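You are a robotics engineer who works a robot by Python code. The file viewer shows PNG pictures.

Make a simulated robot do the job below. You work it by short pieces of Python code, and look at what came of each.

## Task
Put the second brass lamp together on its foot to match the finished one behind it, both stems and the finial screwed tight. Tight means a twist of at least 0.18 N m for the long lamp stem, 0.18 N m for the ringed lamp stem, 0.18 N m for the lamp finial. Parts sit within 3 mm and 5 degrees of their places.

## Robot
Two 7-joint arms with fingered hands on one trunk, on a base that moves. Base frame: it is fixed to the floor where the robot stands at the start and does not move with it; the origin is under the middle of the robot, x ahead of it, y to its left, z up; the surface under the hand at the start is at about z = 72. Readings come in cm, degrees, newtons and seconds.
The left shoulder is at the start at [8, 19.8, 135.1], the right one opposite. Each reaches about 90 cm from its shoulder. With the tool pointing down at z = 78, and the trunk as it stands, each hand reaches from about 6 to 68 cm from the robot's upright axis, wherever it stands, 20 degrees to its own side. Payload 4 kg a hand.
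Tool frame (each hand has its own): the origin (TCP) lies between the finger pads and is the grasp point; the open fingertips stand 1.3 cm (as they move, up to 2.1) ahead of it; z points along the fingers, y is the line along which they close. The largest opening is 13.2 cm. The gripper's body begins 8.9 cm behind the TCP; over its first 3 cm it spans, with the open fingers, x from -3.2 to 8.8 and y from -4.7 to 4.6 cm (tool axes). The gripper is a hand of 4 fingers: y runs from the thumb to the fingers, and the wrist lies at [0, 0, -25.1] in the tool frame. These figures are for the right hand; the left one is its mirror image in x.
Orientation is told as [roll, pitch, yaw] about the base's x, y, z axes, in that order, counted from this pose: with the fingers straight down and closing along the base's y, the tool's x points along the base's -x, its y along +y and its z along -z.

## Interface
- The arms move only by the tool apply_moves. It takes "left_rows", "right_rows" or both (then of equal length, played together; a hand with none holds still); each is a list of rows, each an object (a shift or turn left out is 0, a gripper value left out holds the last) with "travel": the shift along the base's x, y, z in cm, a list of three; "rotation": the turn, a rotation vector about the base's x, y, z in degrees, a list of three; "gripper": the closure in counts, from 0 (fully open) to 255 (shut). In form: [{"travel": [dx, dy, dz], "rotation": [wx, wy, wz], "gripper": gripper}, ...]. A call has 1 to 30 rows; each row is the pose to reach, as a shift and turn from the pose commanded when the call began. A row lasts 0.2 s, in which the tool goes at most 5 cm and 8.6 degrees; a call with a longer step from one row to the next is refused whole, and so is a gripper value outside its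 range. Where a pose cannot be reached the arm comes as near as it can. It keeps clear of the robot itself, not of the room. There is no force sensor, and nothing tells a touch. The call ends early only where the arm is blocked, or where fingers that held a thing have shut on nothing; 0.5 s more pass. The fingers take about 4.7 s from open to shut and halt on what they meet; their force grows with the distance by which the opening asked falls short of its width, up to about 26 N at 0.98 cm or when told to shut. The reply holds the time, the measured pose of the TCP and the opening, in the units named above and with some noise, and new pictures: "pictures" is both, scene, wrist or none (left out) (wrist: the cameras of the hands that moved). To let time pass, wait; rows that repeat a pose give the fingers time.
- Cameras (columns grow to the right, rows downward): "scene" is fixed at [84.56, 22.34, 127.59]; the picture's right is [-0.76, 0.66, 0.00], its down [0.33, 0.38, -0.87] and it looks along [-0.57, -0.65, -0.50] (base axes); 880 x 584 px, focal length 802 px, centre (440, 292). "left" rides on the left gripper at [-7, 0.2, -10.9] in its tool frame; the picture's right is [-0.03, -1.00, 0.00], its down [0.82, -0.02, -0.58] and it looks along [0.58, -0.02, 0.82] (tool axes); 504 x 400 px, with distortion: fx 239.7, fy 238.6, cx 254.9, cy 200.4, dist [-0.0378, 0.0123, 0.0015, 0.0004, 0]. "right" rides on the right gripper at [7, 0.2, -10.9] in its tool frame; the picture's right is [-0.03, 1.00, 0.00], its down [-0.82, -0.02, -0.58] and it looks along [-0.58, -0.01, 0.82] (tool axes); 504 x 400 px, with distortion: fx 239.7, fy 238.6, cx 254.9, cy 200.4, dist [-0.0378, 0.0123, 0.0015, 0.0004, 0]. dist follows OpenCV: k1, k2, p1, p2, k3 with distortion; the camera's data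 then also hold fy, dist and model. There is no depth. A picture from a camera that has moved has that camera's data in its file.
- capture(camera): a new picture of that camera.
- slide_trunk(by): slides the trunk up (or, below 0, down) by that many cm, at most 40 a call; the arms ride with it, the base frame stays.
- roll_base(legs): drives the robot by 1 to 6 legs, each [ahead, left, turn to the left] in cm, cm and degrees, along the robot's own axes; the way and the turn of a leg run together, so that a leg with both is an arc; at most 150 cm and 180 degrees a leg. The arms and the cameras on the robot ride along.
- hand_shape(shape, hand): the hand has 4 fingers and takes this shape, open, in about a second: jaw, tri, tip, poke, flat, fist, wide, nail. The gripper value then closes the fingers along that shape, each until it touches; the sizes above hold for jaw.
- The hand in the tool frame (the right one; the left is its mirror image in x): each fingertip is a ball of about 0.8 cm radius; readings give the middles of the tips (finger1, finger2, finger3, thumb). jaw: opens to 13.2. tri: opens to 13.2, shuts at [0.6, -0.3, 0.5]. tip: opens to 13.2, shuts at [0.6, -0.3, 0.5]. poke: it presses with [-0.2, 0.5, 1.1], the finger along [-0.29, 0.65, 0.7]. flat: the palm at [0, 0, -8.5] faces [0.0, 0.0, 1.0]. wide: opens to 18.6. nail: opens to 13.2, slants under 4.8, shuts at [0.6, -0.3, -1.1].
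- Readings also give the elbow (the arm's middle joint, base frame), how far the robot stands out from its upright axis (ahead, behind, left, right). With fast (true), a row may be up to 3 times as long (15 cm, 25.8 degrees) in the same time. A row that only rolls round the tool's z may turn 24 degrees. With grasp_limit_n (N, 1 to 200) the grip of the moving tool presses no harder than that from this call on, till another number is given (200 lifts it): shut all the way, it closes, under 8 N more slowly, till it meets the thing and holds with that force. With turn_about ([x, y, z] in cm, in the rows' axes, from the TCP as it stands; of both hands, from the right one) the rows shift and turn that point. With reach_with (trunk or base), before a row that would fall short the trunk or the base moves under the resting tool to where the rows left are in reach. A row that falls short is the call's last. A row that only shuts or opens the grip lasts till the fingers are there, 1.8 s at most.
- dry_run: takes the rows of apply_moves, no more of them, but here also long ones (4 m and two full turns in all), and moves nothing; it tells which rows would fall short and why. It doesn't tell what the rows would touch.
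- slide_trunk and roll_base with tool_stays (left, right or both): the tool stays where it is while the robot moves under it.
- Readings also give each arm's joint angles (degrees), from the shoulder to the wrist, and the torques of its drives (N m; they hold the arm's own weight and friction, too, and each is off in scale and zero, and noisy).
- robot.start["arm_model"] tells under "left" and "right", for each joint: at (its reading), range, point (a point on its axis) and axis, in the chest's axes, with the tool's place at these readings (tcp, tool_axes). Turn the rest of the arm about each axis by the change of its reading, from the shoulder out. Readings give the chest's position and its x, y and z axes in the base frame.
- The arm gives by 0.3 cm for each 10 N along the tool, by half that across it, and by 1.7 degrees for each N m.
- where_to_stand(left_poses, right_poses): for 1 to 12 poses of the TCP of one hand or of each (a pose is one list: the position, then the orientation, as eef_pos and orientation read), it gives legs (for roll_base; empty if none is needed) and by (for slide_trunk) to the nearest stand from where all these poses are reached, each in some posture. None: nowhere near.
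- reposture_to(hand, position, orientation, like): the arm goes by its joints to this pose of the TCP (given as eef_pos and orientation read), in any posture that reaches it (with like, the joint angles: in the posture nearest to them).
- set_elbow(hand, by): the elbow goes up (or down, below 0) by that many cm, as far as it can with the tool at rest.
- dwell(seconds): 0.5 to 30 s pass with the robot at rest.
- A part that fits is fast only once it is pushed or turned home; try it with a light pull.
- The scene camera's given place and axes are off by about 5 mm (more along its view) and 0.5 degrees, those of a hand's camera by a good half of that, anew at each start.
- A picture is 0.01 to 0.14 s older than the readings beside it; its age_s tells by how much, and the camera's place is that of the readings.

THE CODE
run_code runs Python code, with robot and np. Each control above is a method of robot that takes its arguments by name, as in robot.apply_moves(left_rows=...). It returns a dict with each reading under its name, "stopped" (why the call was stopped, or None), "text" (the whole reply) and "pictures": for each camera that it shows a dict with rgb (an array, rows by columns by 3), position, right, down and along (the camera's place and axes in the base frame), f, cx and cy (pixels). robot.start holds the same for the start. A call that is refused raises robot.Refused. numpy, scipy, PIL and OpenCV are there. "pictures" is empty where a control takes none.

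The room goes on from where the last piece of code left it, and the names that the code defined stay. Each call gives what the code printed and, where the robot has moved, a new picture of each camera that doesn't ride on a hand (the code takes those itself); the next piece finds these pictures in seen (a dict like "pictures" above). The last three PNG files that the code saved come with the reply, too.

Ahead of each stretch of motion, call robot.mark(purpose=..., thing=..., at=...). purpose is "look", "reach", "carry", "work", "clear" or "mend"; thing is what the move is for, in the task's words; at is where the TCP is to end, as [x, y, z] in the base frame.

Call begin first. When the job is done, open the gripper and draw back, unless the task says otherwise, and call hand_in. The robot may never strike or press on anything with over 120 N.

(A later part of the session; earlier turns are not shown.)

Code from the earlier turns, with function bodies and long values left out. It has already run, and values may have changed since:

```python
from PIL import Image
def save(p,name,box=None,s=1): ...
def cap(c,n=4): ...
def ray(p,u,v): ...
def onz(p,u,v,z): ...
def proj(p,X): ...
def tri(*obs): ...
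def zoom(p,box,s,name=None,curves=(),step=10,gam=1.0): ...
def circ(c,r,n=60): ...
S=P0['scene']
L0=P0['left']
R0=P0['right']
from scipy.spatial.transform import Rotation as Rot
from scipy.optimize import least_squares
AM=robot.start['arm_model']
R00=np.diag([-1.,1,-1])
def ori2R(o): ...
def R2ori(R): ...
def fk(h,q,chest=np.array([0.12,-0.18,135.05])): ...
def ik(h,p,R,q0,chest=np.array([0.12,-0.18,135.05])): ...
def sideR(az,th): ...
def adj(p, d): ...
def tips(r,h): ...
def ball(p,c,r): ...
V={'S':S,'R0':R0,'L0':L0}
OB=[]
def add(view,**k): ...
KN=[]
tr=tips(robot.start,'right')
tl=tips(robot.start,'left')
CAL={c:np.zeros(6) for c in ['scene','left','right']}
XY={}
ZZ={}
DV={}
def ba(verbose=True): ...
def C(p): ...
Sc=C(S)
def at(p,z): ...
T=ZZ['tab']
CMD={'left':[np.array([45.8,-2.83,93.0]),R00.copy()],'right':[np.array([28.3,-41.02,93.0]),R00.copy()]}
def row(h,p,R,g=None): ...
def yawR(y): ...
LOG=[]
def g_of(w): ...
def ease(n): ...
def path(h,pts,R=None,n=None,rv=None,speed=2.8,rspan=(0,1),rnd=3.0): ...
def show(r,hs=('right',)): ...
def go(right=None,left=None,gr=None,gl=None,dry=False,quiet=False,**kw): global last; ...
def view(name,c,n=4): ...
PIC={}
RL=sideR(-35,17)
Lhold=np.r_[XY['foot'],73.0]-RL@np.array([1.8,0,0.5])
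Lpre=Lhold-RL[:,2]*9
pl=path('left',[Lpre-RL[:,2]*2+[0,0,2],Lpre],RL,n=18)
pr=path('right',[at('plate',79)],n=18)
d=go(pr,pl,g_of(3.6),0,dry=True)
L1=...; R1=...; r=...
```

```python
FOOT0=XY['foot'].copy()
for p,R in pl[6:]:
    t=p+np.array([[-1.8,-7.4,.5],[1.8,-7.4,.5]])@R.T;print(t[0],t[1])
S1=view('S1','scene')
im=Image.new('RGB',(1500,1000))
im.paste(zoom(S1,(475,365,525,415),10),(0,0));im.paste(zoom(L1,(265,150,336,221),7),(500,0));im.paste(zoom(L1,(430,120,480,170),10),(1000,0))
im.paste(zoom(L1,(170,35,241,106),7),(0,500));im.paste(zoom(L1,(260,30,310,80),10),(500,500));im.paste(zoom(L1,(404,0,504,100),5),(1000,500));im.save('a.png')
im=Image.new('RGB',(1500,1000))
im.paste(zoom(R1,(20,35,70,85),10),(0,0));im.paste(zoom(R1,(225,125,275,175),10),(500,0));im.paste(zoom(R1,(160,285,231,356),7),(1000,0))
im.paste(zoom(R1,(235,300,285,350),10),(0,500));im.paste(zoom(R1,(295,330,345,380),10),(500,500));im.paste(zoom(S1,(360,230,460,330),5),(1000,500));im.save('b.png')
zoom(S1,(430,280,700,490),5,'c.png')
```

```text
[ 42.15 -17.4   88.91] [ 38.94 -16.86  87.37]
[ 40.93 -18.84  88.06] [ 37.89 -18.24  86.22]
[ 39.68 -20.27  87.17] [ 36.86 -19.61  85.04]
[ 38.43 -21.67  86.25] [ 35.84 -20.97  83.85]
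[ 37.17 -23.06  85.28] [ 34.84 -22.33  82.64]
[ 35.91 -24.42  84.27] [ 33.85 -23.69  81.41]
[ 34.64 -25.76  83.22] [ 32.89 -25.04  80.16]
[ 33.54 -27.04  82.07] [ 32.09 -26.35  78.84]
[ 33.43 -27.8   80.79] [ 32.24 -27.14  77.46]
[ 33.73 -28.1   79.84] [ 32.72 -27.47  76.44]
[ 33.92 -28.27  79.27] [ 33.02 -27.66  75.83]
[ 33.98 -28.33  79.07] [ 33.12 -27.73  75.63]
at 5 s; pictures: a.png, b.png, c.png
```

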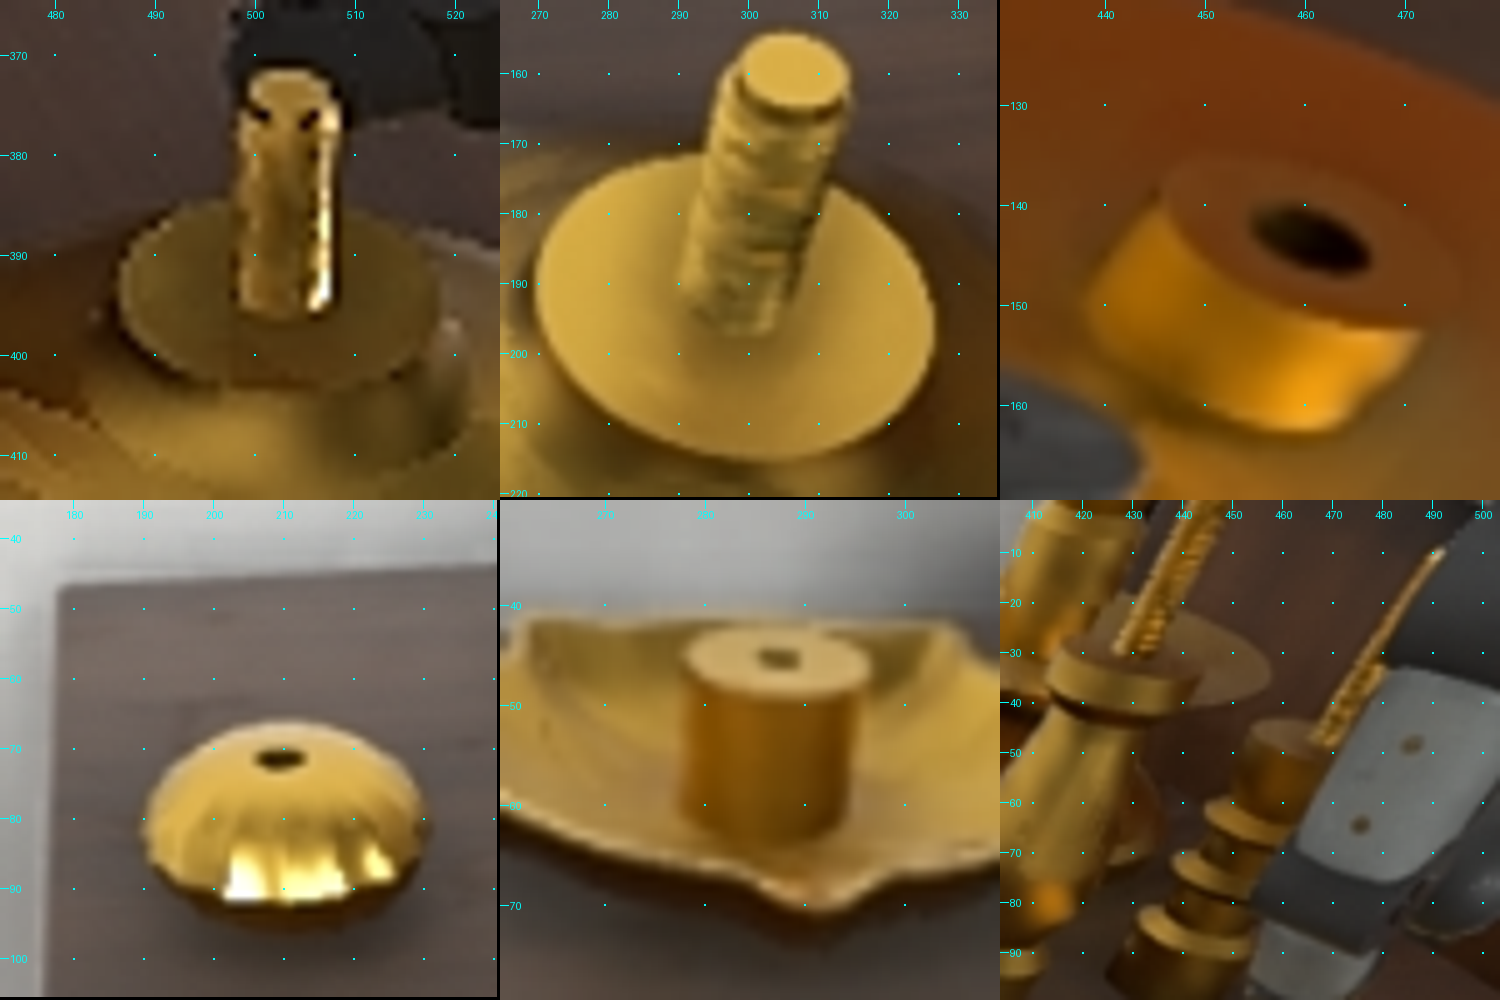

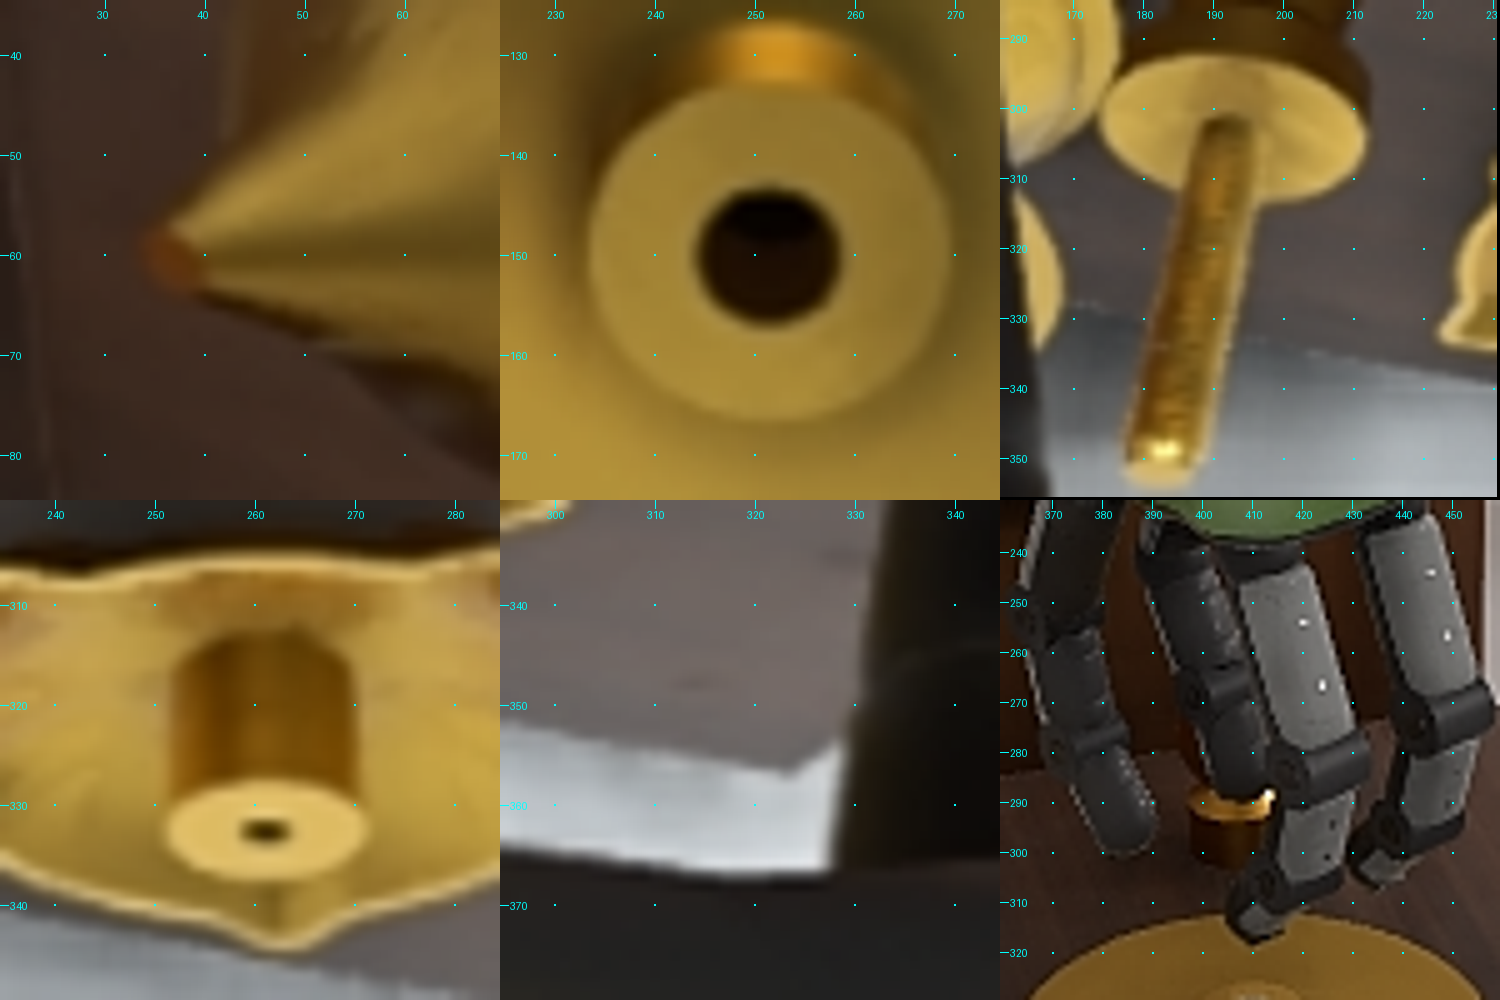

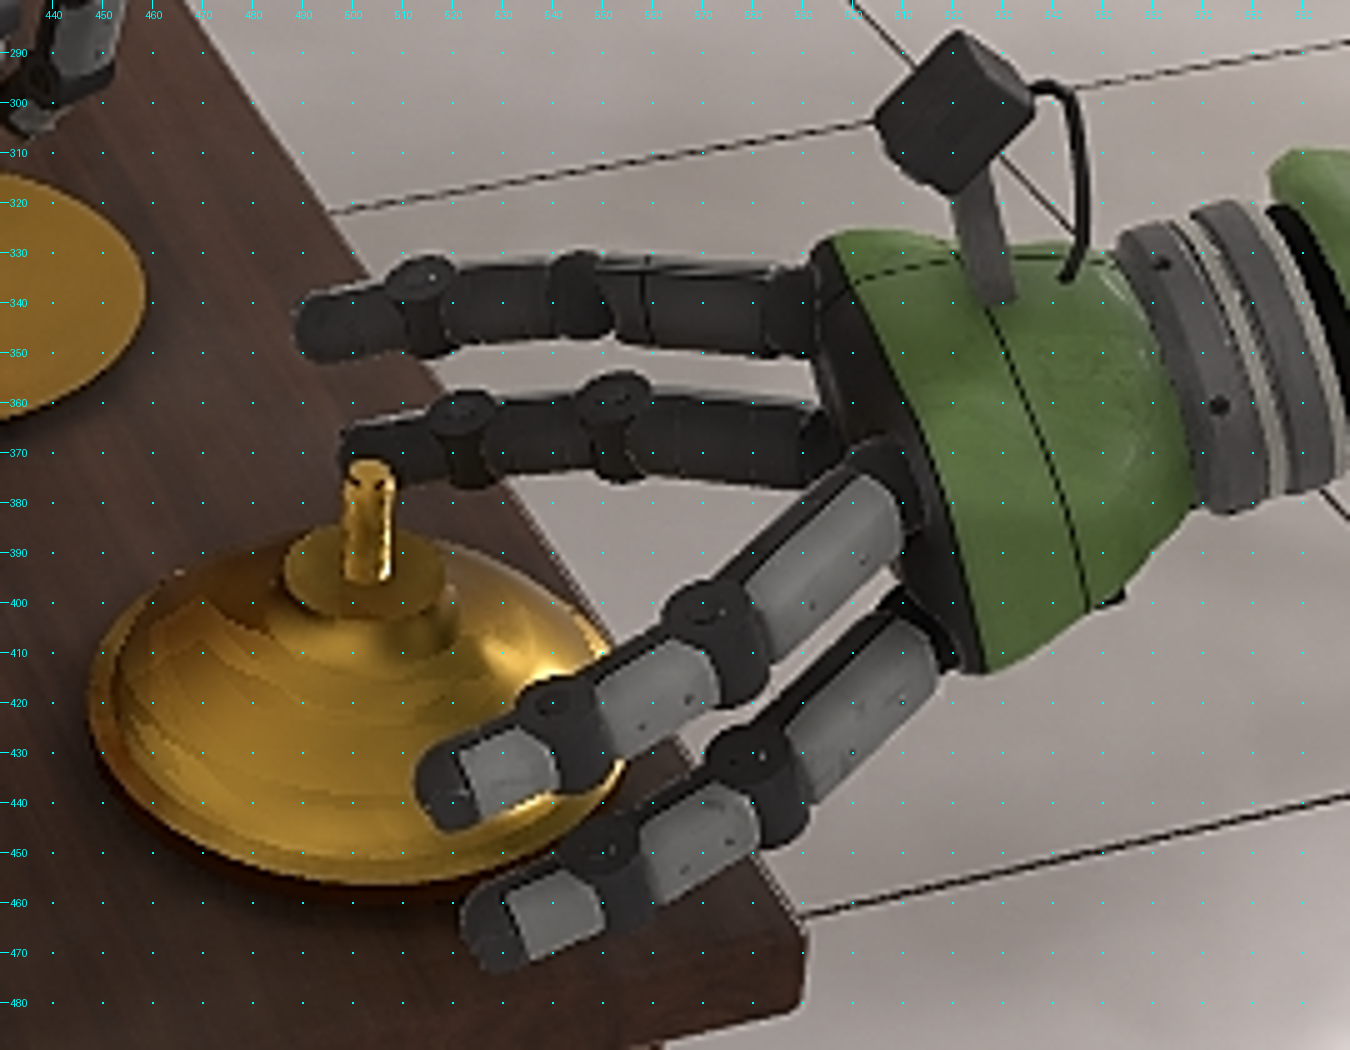

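```python
V.update(S1=S1,R1=R1,L1=L1)
add('S1',foot1_tip=(503.3,373.5),foot1_top=(502.4,393.6))
add('L1',foot1_tip=(306.1,159.6),foot1_top=(297.8,192.2),plate_top=(460.4,143.3),knob_top=(209.3,71.4),bowl_top=(287.2,45.4),long_top=(429.0,29.8),c2_tab=(177.3,46.5))
add('R1',fin_tip=(36.8,60.6),plate_top=(251.3,150.0),long_top=(192.8,303.0),long_tip=(182.1,352.3),bowl_top=(261.0,332.6),c2_tab=(323.8,357.3))
KN[:]=[k for k in KN if k[0]=='S']
for X,uv in zip(tips(last,'right'),[(301,153.5),(294.2,210),(206.8,211.5),(197.3,154.5)]): KN.append(('R1',X,*uv,1.2))
ba()
print('shift',XY['foot1']-XY['foot'],np.linalg.norm(XY['foot1']-XY['foot']))
for xy in [XY['foot1'],(XY['foot1']+XY['foot'])/2]:
    for z in [78,102]:
        print(xy,z,robot.dry_run(right_rows=[row('right',np.r_[xy,z],yawR(0))],left_rows=[row('left',np.r_[xy,74.87]-RL[:,2]*(6 if z<80 else 0),RL)])['text'].split('\n')[0])
Sc=C(S)
ref=tri((Sc,190.5,98.5),(Sc,190.5,98.5)) if 0 else None
print('ref plate',onz(Sc,223.7,307,76.87),'tip',onz(Sc,190.5,98.5,102.45))
zoom(C(L1),(190,140,390,320),7,'a.png',step=20,curves=[circ(at('foot1',ZZ['foot1_top']),1.68),circ(at('foot1',ZZ['foot1_tip']),.4),circ(at('foot1',72.72),5.8),circ(at('foot1',72),5.8)])
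```

```text
scene [-0.61 -0.21 -0.74 -0.54 -0.23 -0.03] +- [0.24 0.21 0.26 0.14 0.16 0.15]
left [ 0.19  0.05  0.03  0.07 -0.08  0.18] +- [0.13 0.11 0.12 0.19 0.18 0.19]
right [ 0.31 -0.04  0.08 -0.13  0.15 -0.33] +- [0.07 0.07 0.08 0.15 0.17 0.17]
bowl [ 59.22 -42.52] +- [0.09 0.09] {'bowl_top': 74.42}
c1 [ 34.1  -13.96] +- [0.13 0.11] {}
c2 [ 73.9 -31.4] +- [0.15 0.14] {}
fin [ 27.74 -51.75] +- [0.06 0.08] {'fin_tip': 78.51}
foot [ 44.57 -26.54] +- [0.06 0.06] {'foot_tip': 78.75, 'foot_top': 76.18}
foot1 [ 36.55 -24.44] +- [0.08 0.08] {'foot1_tip': 78.74, 'foot1_top': 76.1}
knob [ 57.51 -29.21] +- [0.09 0.08] {'knob_top': 74.4}
long [ 43.69 -47.69] +- [0.06 0.05] {'long_tip': 83.03, 'long_top': 79.63}
plate [ 34.06 -43.12] +- [0.05 0.04] {'plate_top': 73.59}
ring [ 41.21 -53.32] +- [0.07 0.08] {'ring_tip': 81.1, 'ring_top': 77.8}
tab 71.83612864447505 0.10697276596404992 rms 0.5256444734017139
shift [-8.02  2.1 ] 8.288325931654796
[ 36.55 -24.44] 78 every row is in reach
[ 36.55 -24.44] 102 right hand would fall short: row 1 (row 1: the arm would meet the robot's body; short by 8.6 cm and 0.0 degrees; no clear posture reaches the last pose from here; it does with the base -7.1 cm ahead and 7.1 to the left; it does with the tool turned by [-11.0, -11.0, 0.0] degrees about the base axes; with reach_with the robot looks for a place from which the rows are in reach)
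[ 40.56 -25.49] 78 every row is in reach
[ 40.56 -25.49] 102 right hand would fall short: row 1 (row 1: the arm would meet the robot's body; short by 2.3 cm and 0.0 degrees; the last pose is in reach with the trunk moved by 5.0 cm; with reach_with the robot looks for a place from which the rows are in reach)
ref plate [ 50.94 -58.29  76.87] tip [ 50.46 -59.25 102.45]
at 5 s; pictures: scene, a.png
```

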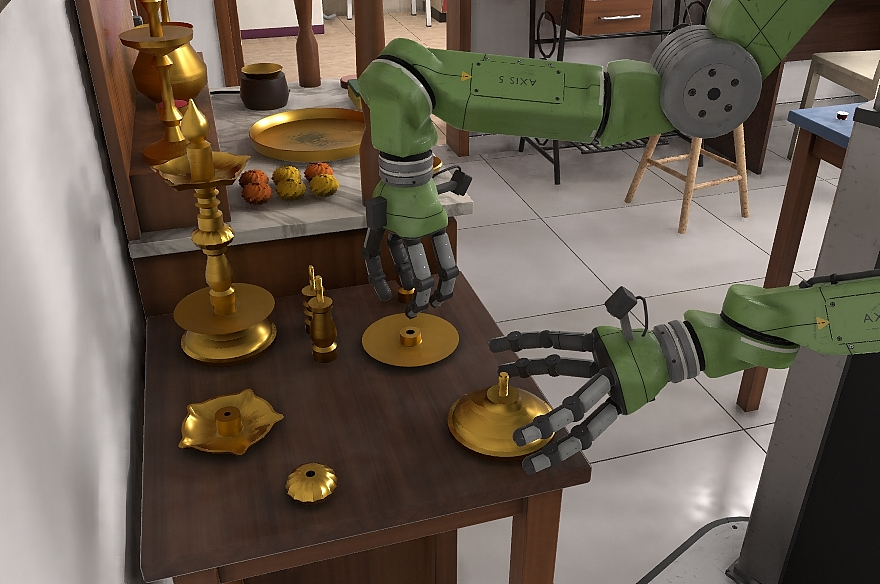

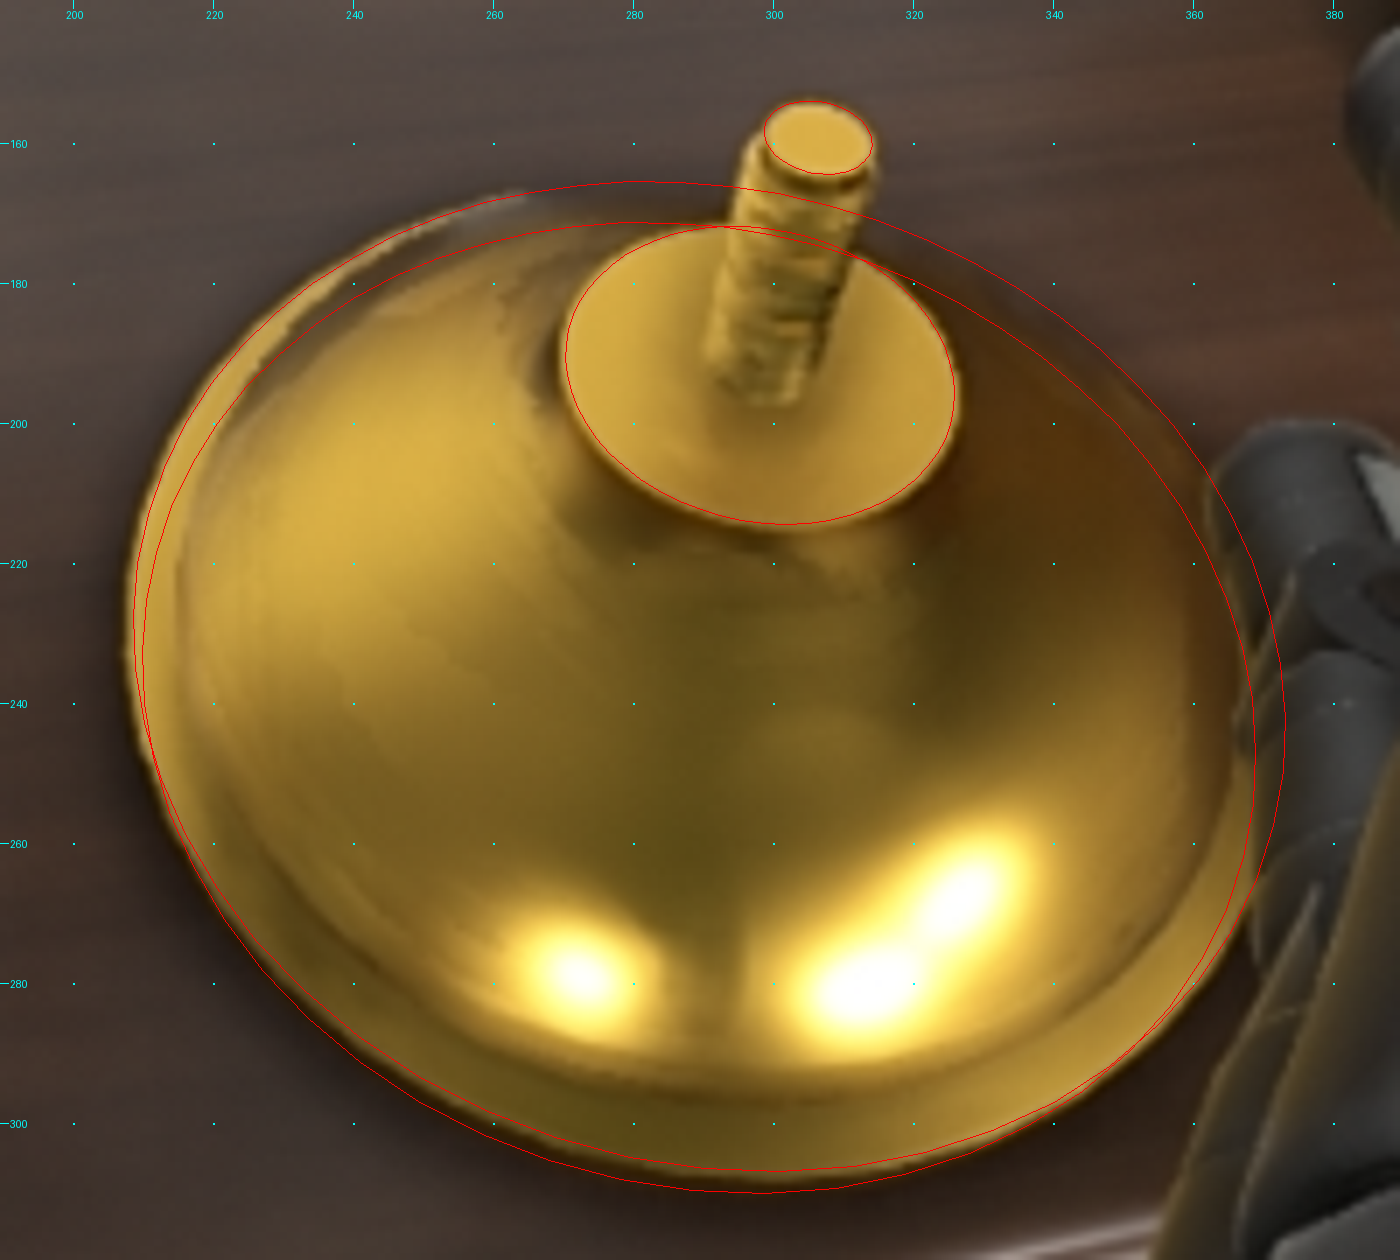

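```python
Lhold=np.r_[XY['foot1'],73.0]-RL@np.array([1.8,0,0.5]);Lpre=Lhold-RL[:,2]*6
tgt=at('plate',73.82)
robot.mark(purpose='reach',thing='lamp drip plate',at=list(map(float,tgt)))
pl=path('left',[Lpre],n=7);pr=path('right',[tgt],n=7)
d=go(pr,pl,g_of(2.2),0,dry=True)
if 'every row' in d['text']:
    r=go(pr,pl,g_of(2.2),0)
    def hold(h,n=1): return [(CMD[h][0].copy(),CMD[h][1].copy())]*n
    R2=view('R2','right')
    r=go(hold('right'),gr=255,grasp_limit_n=12)
    R3=view('R3','right');L2=view('L2','left');S2=view('S2','scene')
    zoom(C(R2),(100,70,400,300),4,'c.png',step=50,curves=[circ(at('plate',ZZ['plate_top']),1.3),circ(at('plate',72.72),6)]+[ball(C(R2),c,.8) for c in tips(R2['read'],'right')])
    zoom(C(R3),(100,70,400,300),4,'a.png',step=50,curves=[circ(at('plate',ZZ['plate_top']),1.3),circ(at('plate',72.72),6)]+[ball(C(R3),c,.8) for c in tips(r,'right')])
    zoom(C(L2),(0,0,504,400),3,'b.png',step=50,curves=[circ(at('foot1',ZZ['foot1_top']),1.7),circ(at('foot1',ZZ['foot1_tip']),.4),circ(at('foot1',72.72),5.8),circ(at('foot1',72),5.8)])
```

```text
7 every row is in reach
left fingertips at the last pose, as now bent (base frame): [[36.9, -15.7, 78.3], [36.0, -15.1, 74.8], [27.5, -27.2, 74.8], [28.4, -27.8, 78.3]]
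right fingertips at the last pose, as now bent (base frame): [[32.3, -40.5, 73.4], [35.9, -40.5, 73.4], [35.9, -45.7, 73.4], [32.3, -45.7, 73.4]]
t 6.6 stopped None chest [0.05, -0.2, 135.0]
right [33.92, -43.09, 73.89] [0.1, 0.0, 0.0] cmd [ 34.06 -43.12  73.82] [0. 0. 0.] w 2.14
  tips [[1.83, 1.94, 0.48], [-1.78, 1.89, 0.53], [-1.72, -1.92, 0.54], [1.77, -1.9, 0.51]]
  q [41.8, -14.2, 32.4, 69.5, 146.3, 106.3, 14.5] tau [0.3, 7.15, 10.06, 6.8, 0.01, -0.01, -0.04]
left [31.78, -21.19, 76.71] [-0.4, -73.1, -34.6] cmd [ 31.89 -21.18  76.62] [  0. -73. -35.] w 13.15
  tips [[-1.81, 7.48, 0.41], [1.82, 7.44, 0.45], [1.75, -7.44, 0.52], [-1.86, -7.38, 0.59]]
  q [-81.6, 4.1, -14.1, 72.9, 73.1, 51.5, 8.3] tau [-0.51, 7.39, 3.7, 5.54, -0.82, -0.03, 0.02]
t 7.9 stopped None chest [0.07, -0.23, 134.99]
right [33.92, -43.09, 73.84] [0.1, 0.0, 0.0] cmd [ 34.06 -43.12  73.82] [0. 0. 0.] w 0.01
  tips [[1.83, 0.56, 0.42], [-1.79, 0.57, 0.37], [-1.76, -0.65, 0.42], [1.85, -0.55, 0.49]]
  q [41.8, -14.2, 32.4, 69.5, 146.3, 106.3, 14.5] tau [0.06, 7.6, 10.14, 6.82, -0.1, -0.05, 0.04]
at 8 s; pictures: scene, c.png, a.png, b.png
```

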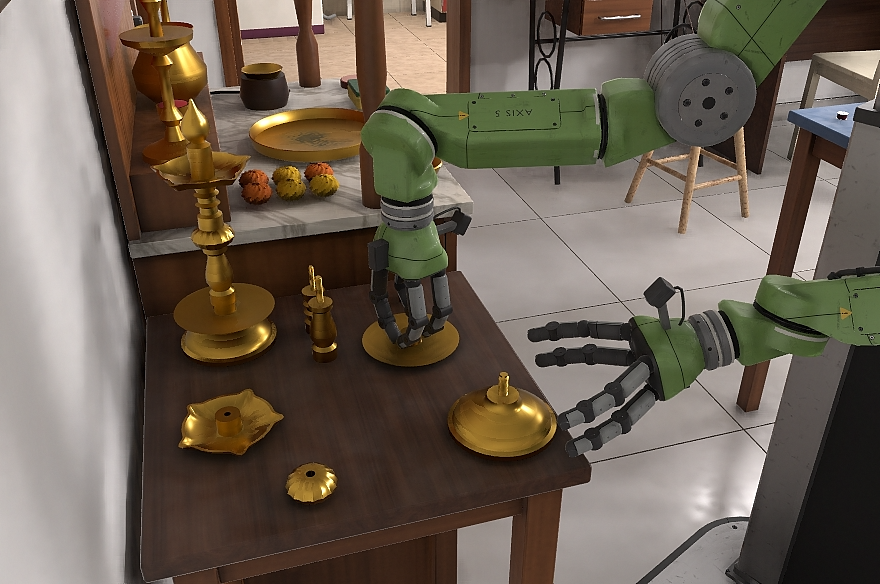

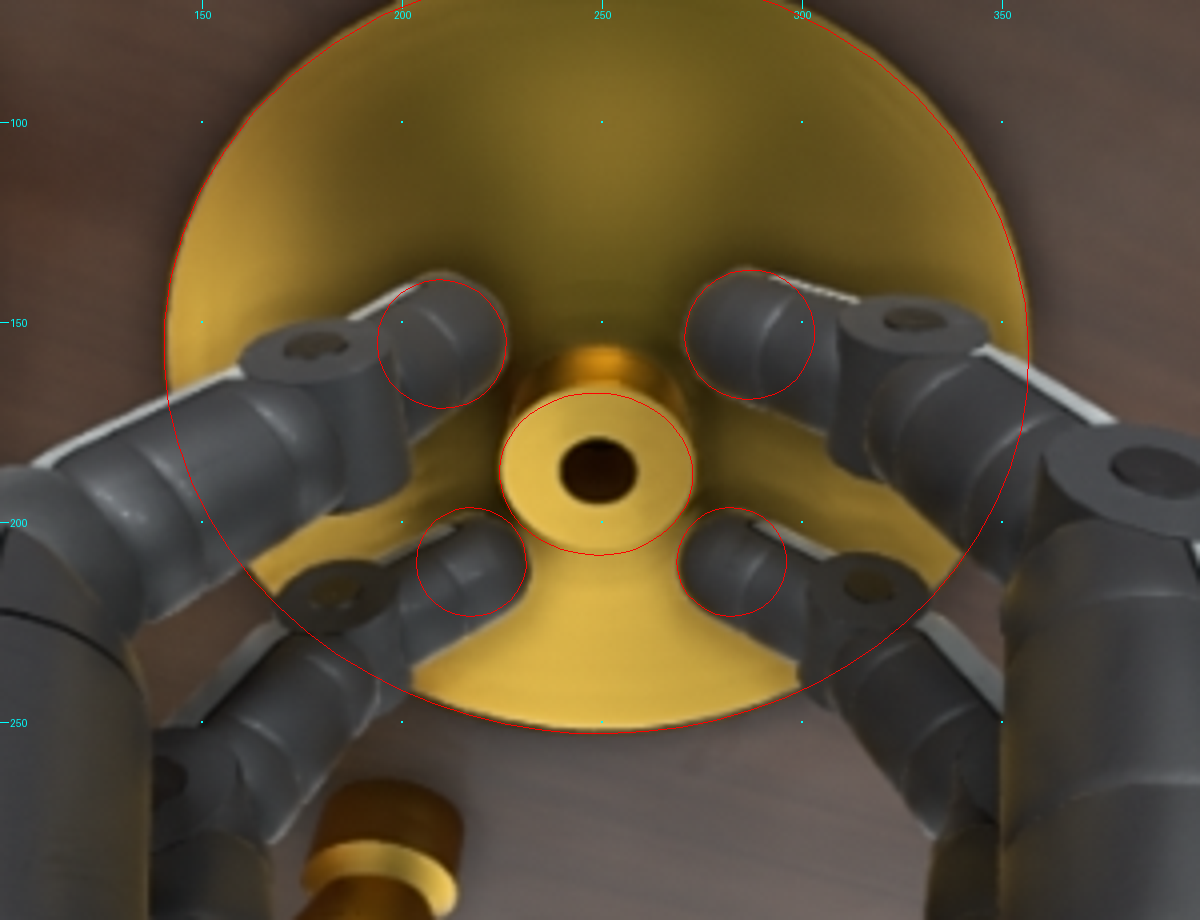

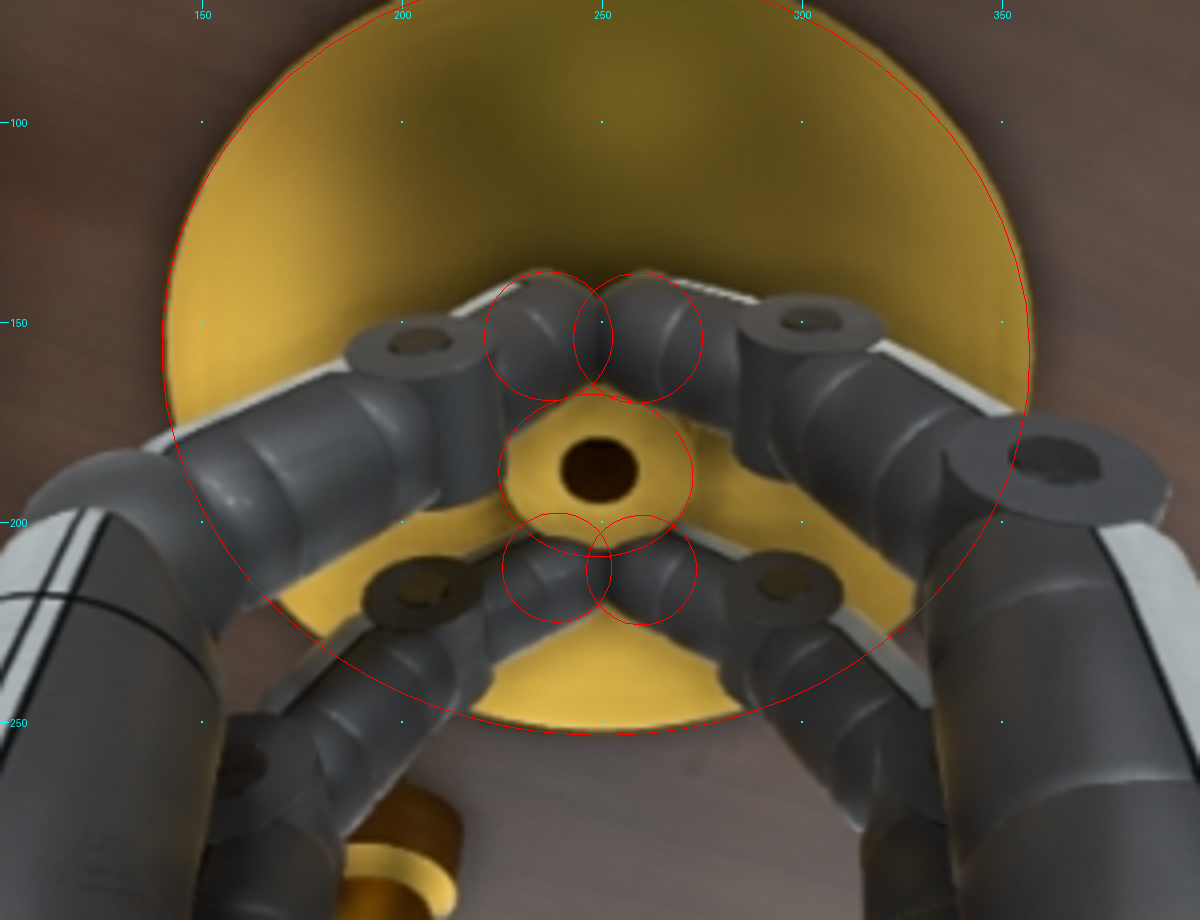

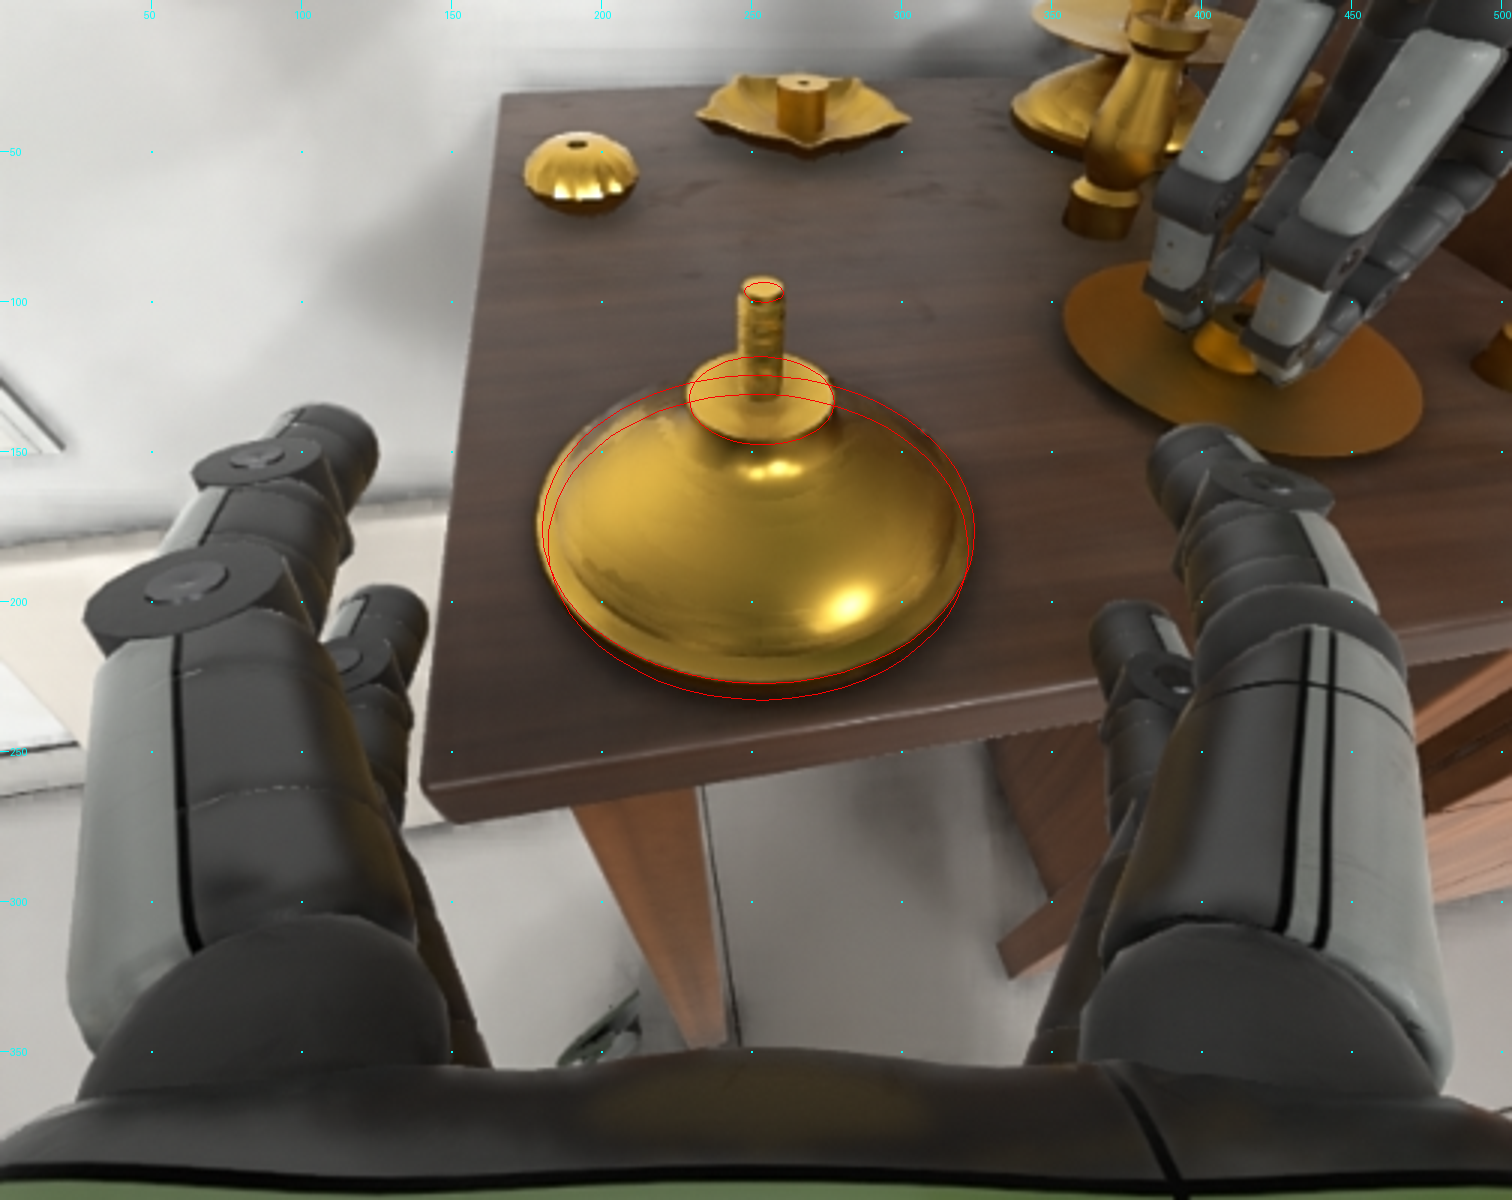

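```python
robot.mark(purpose='carry',thing='lamp drip plate',at=list(map(float,at('foot1',78.0))))
r=go(path('right',[CMD['right'][0]+[0,0,2.0]],n=4))
R4=view('R4','right');S4=view('S4','scene')
zoom(C(R4),(100,50,400,280),4,'a.png',step=50,curves=[ball(C(R4),c,.8) for c in tips(r,'right')])
zoom(S4,(340,260,480,380),6,'b.png')
```

```text
t 9.2 stopped None chest [0.05, -0.22, 135.0]
right [34.12, -43.13, 75.69] [0.1, 0.0, 0.0] cmd [ 34.06 -43.12  75.82] [0. 0. 0.] w 0.01
  tips [[1.74, 0.45, 0.41], [-1.79, 0.51, 0.41], [-1.78, -0.49, 0.46], [1.94, -0.46, 0.52]]
  q [41.7, -15.8, 35.1, 71.5, 144.2, 110.6, 12.5] tau [0.19, 7.7, 10.02, 6.46, -0.02, -0.02, -0.02]
at 9 s; pictures: scene, a.png, b.png
```

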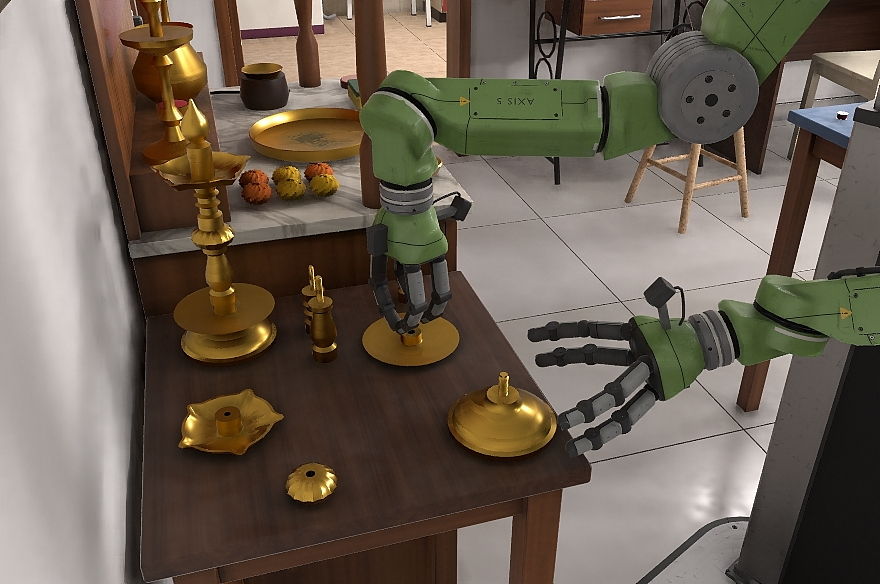

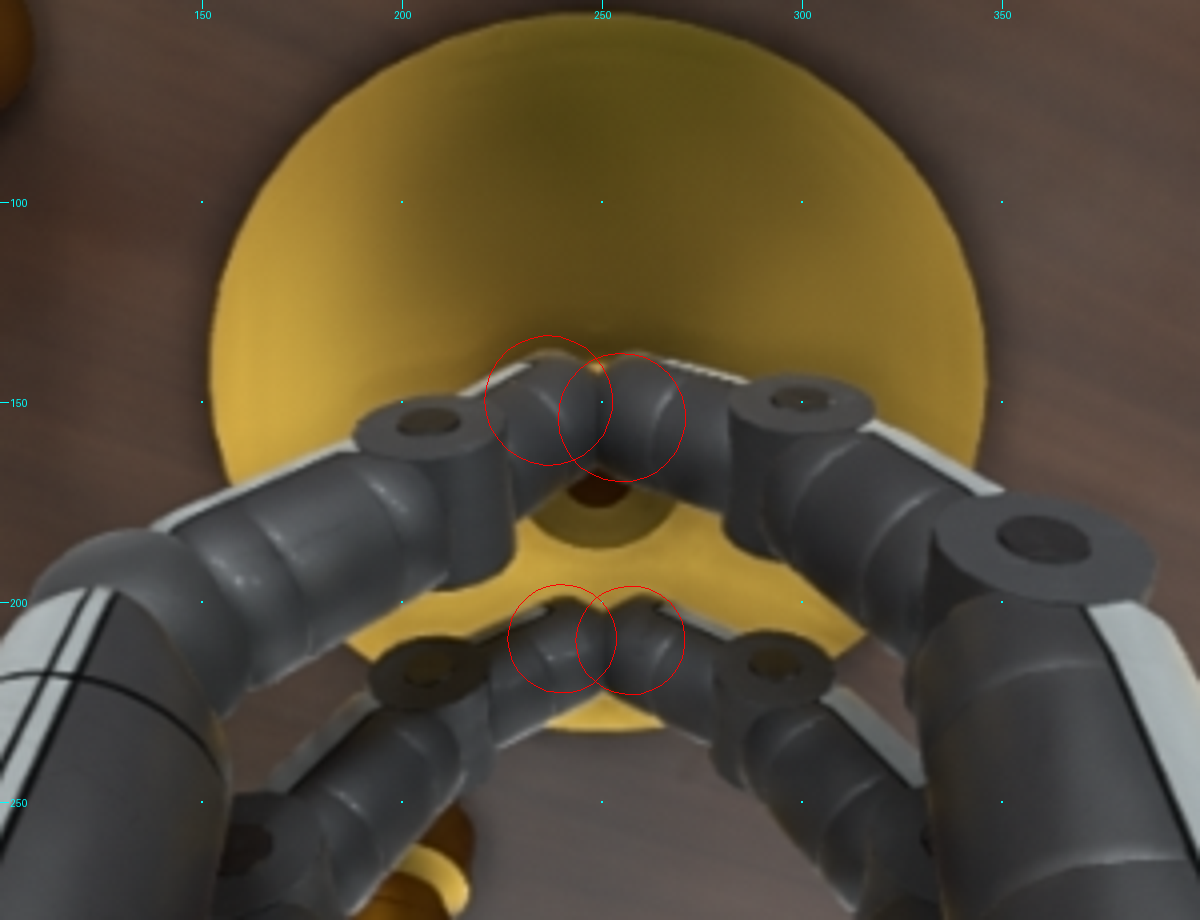

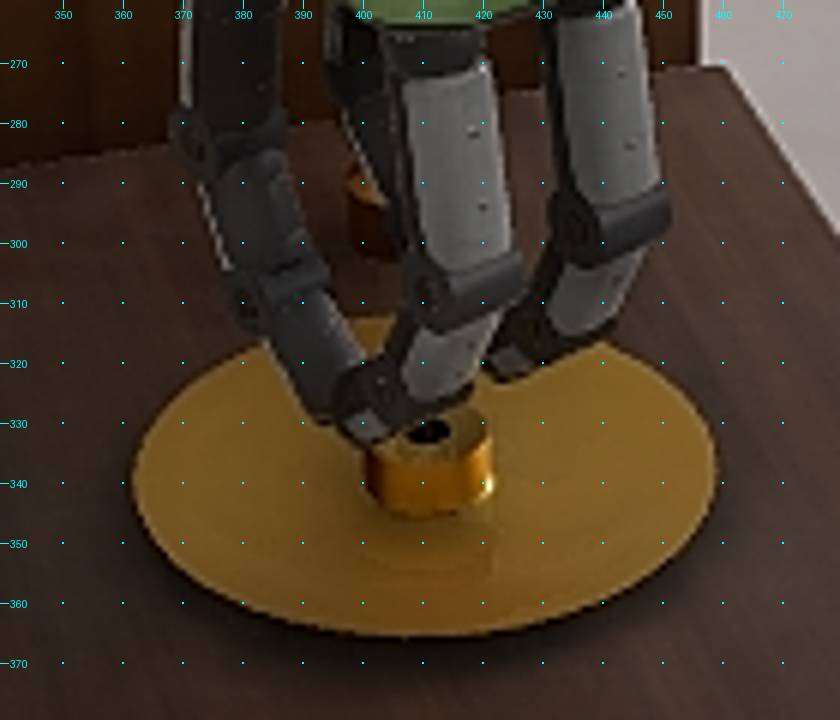

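```python
hub=[circ(at('plate',ZZ['plate_top'])+[-.12,0,0],1.3),circ(at('plate',72.4)+[-.12,0,0],1.3)]
L3=view('L3','left')
im=Image.new('RGB',(1440,1440))
im.paste(zoom(C(L2),(370,60,460,150),8,curves=hub+[ball(C(L2),c,.8) for c in tips(L2['read'],'right')],gam=.7),(0,0))
im.paste(zoom(C(L3),(370,40,460,130),8,curves=hub+[ball(C(L3),c,.8) for c in tips(L3['read'],'right')],gam=.7),(720,0))
im.paste(zoom(C(S2),(380,295,440,355),12,curves=hub+[ball(C(S2),c,.8) for c in tips(S2['read'],'right')],gam=.7),(0,720))
im.paste(zoom(C(S4),(380,295,440,355),12,curves=hub+[ball(C(S4),c,.8) for c in tips(S4['read'],'right')],gam=.7),(720,720))
im.save('a.png')
print(LOG[-2][0]['text'][:200]);print(LOG[-1][0]['text'])
```

```text
time_s: 7.9
left_eef_pos: [31.82, -21.21, 76.7]
left_orientation: [-0.4, -73.0, -34.6]
left_gripper_width: 13.15
left_shape: jaw
left_fingertips: [[-1.81, 7.48, 0.41], [1.82, 7.44, 0.45], [1.75, -7.44
time_s: 9.2
left_eef_pos: [31.81, -21.2, 76.71]
left_orientation: [-0.4, -73.1, -34.6]
left_gripper_width: 13.15
left_shape: jaw
left_fingertips: [[-1.81, 7.48, 0.41], [1.82, 7.44, 0.45], [1.75, -7.44, 0.52], [-1.86, -7.38, 0.59]]
left_joint angles: [-81.5, 4.1, -14.1, 72.9, 73.1, 51.4, 8.3]
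left_joint torques: [-0.97, 6.83, 4.01, 6.11, -0.71, 0.04, -0.07]
left_elbow: [8.41, 17.82, 101.16]
right_eef_pos: [34.12, -43.13, 75.69]
right_orientation: [0.1, 0.0, 0.0]
right_gripper_width: 0.01
right_shape: jaw
right_fingertips: [[1.74, 0.45, 0.41], [-1.79, 0.51, 0.41], [-1.78, -0.49, 0.46], [1.94, -0.46, 0.52]]
right_joint angles: [41.7, -15.8, 35.1, 71.5, 144.2, 110.6, 12.5]
right_joint torques: [0.19, 7.7, 10.02, 6.46, -0.02, -0.02, -0.02]
right_elbow: [11.13, -22.58, 104.12]
right joints allow a turn about the tool's z of: [160.0, -190.0]
trunk travel left (down, up): [-76.0, 8.0]
robot x, y, heading: [-0.26, -0.24, 0.1]
stands out: [39.5, 27.5, 27.5, 48.6]
chest position: [0.05, -0.22, 135.0]
chest axes: [[1.0, 0.0, -0.0008], [0.0, 1.0, 0.0012], [0.0008, -0.0012, 1.0]]
at 9 s; pictures: a.png
```

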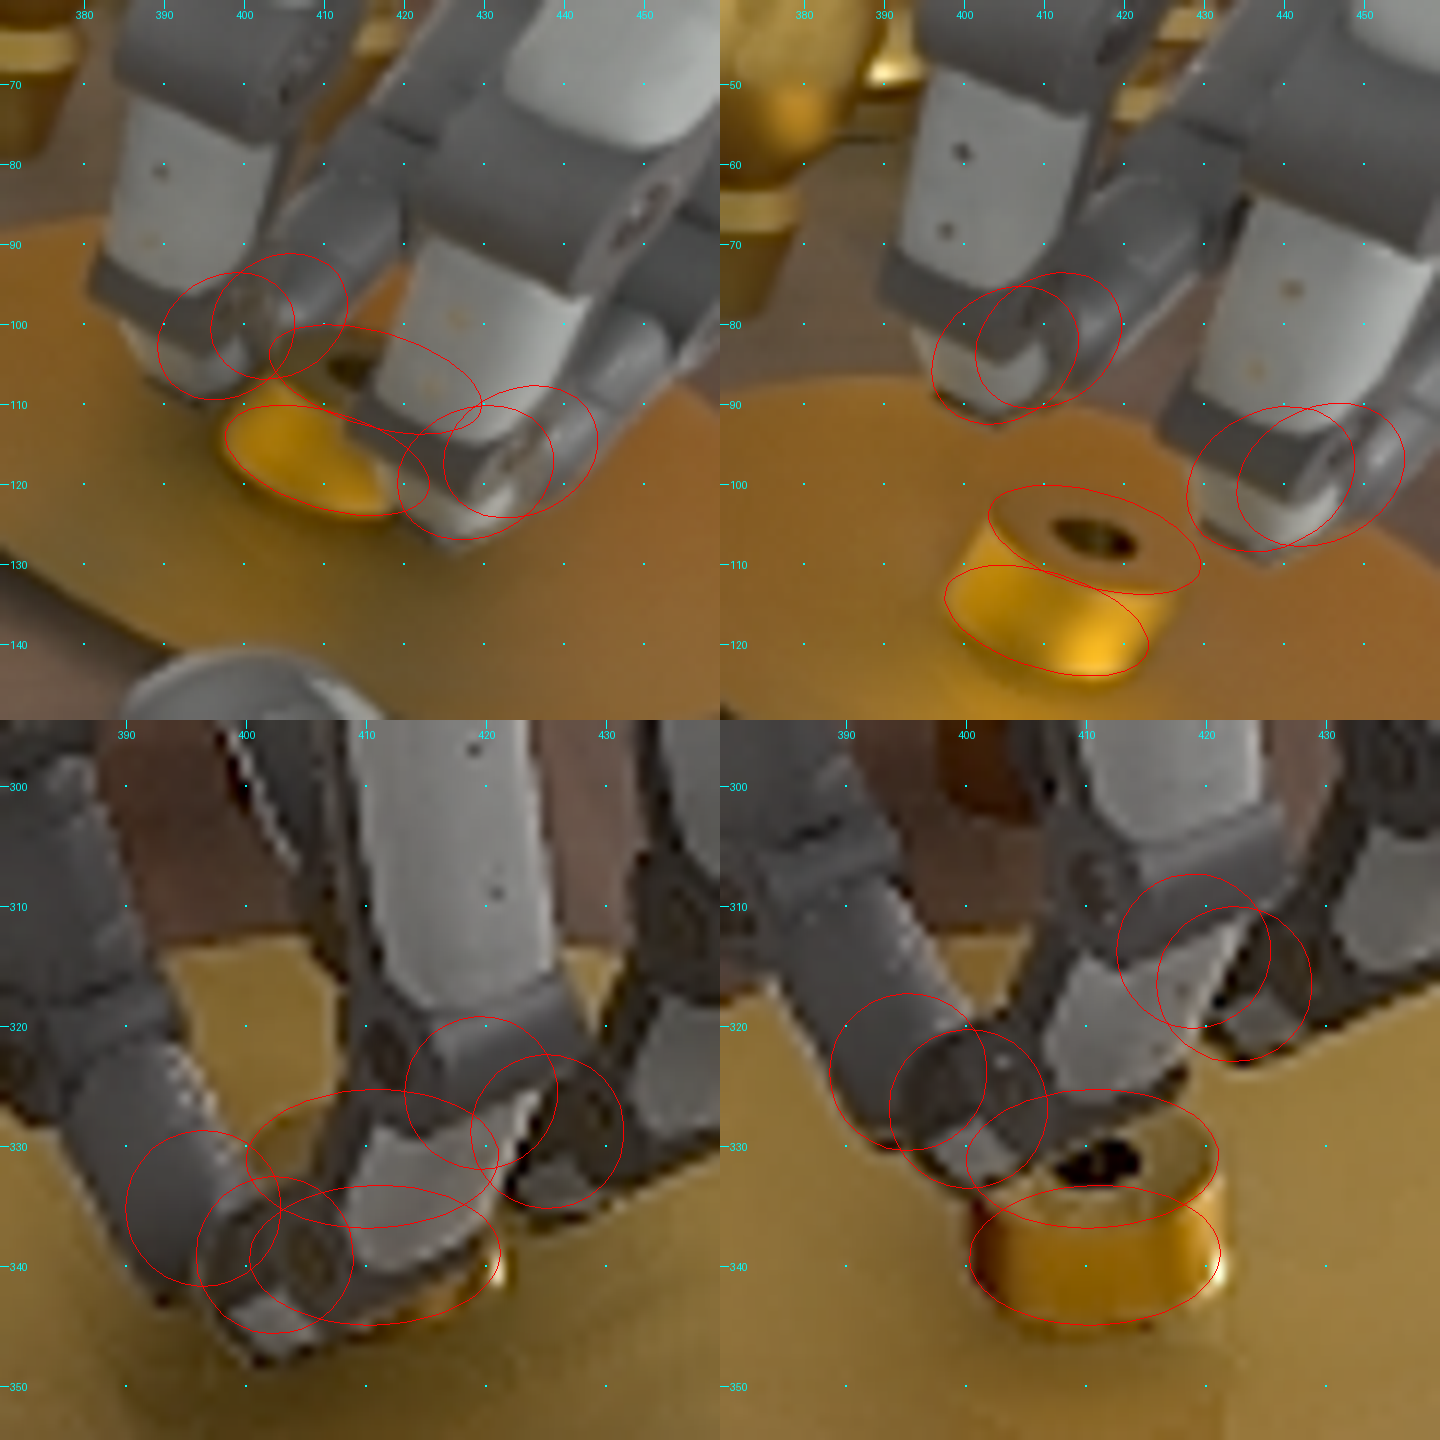

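```python
robot.mark(purpose='mend',thing='lamp drip plate',at=[34.5,-42.9,73.8])
r=robot.hand_shape(shape='tri',hand='right');last=r;show(r)
r=go(hold('right',2),gr=g_of(4.0))
R5=view('R5','right')
zoom(C(R5),(0,0,504,400),3,'a.png',step=50,curves=hub+[ball(C(R5),c,.8) for c in tips(r,'right')])
```

```text
t 10.1 stopped None chest [0.05, -0.21, 135.0]
right [34.12, -43.13, 75.67] [0.1, 0.0, 0.0] cmd [ 34.06 -43.12  75.82] [0. 0. 0.] w 12.49
  tips [[1.82, 7.04, 0.61], [-1.83, 7.33, 0.51], [-1.79, -7.21, 0.58], [1.87, -7.19, 0.66]]
  q [41.7, -15.8, 35.1, 71.5, 144.2, 110.6, 12.5] tau [0.0, 7.13, 10.32, 6.93, -0.01, 0.01, 0.06]
t 12.7 stopped None chest [0.05, -0.21, 135.0]
right [34.12, -43.13, 75.67] [0.1, 0.0, 0.0] cmd [ 34.06 -43.12  75.82] [0. 0. 0.] w 4.05
  tips [[1.86, 2.74, 0.54], [-1.84, 2.82, 0.53], [-1.83, -2.76, 0.52], [1.87, -2.76, 0.46]]
  q [41.7, -15.8, 35.1, 71.5, 144.2, 110.6, 12.5] tau [0.19, 7.24, 10.22, 6.68, -0.02, 0.02, -0.03]
at 13 s; pictures: scene, a.png
```

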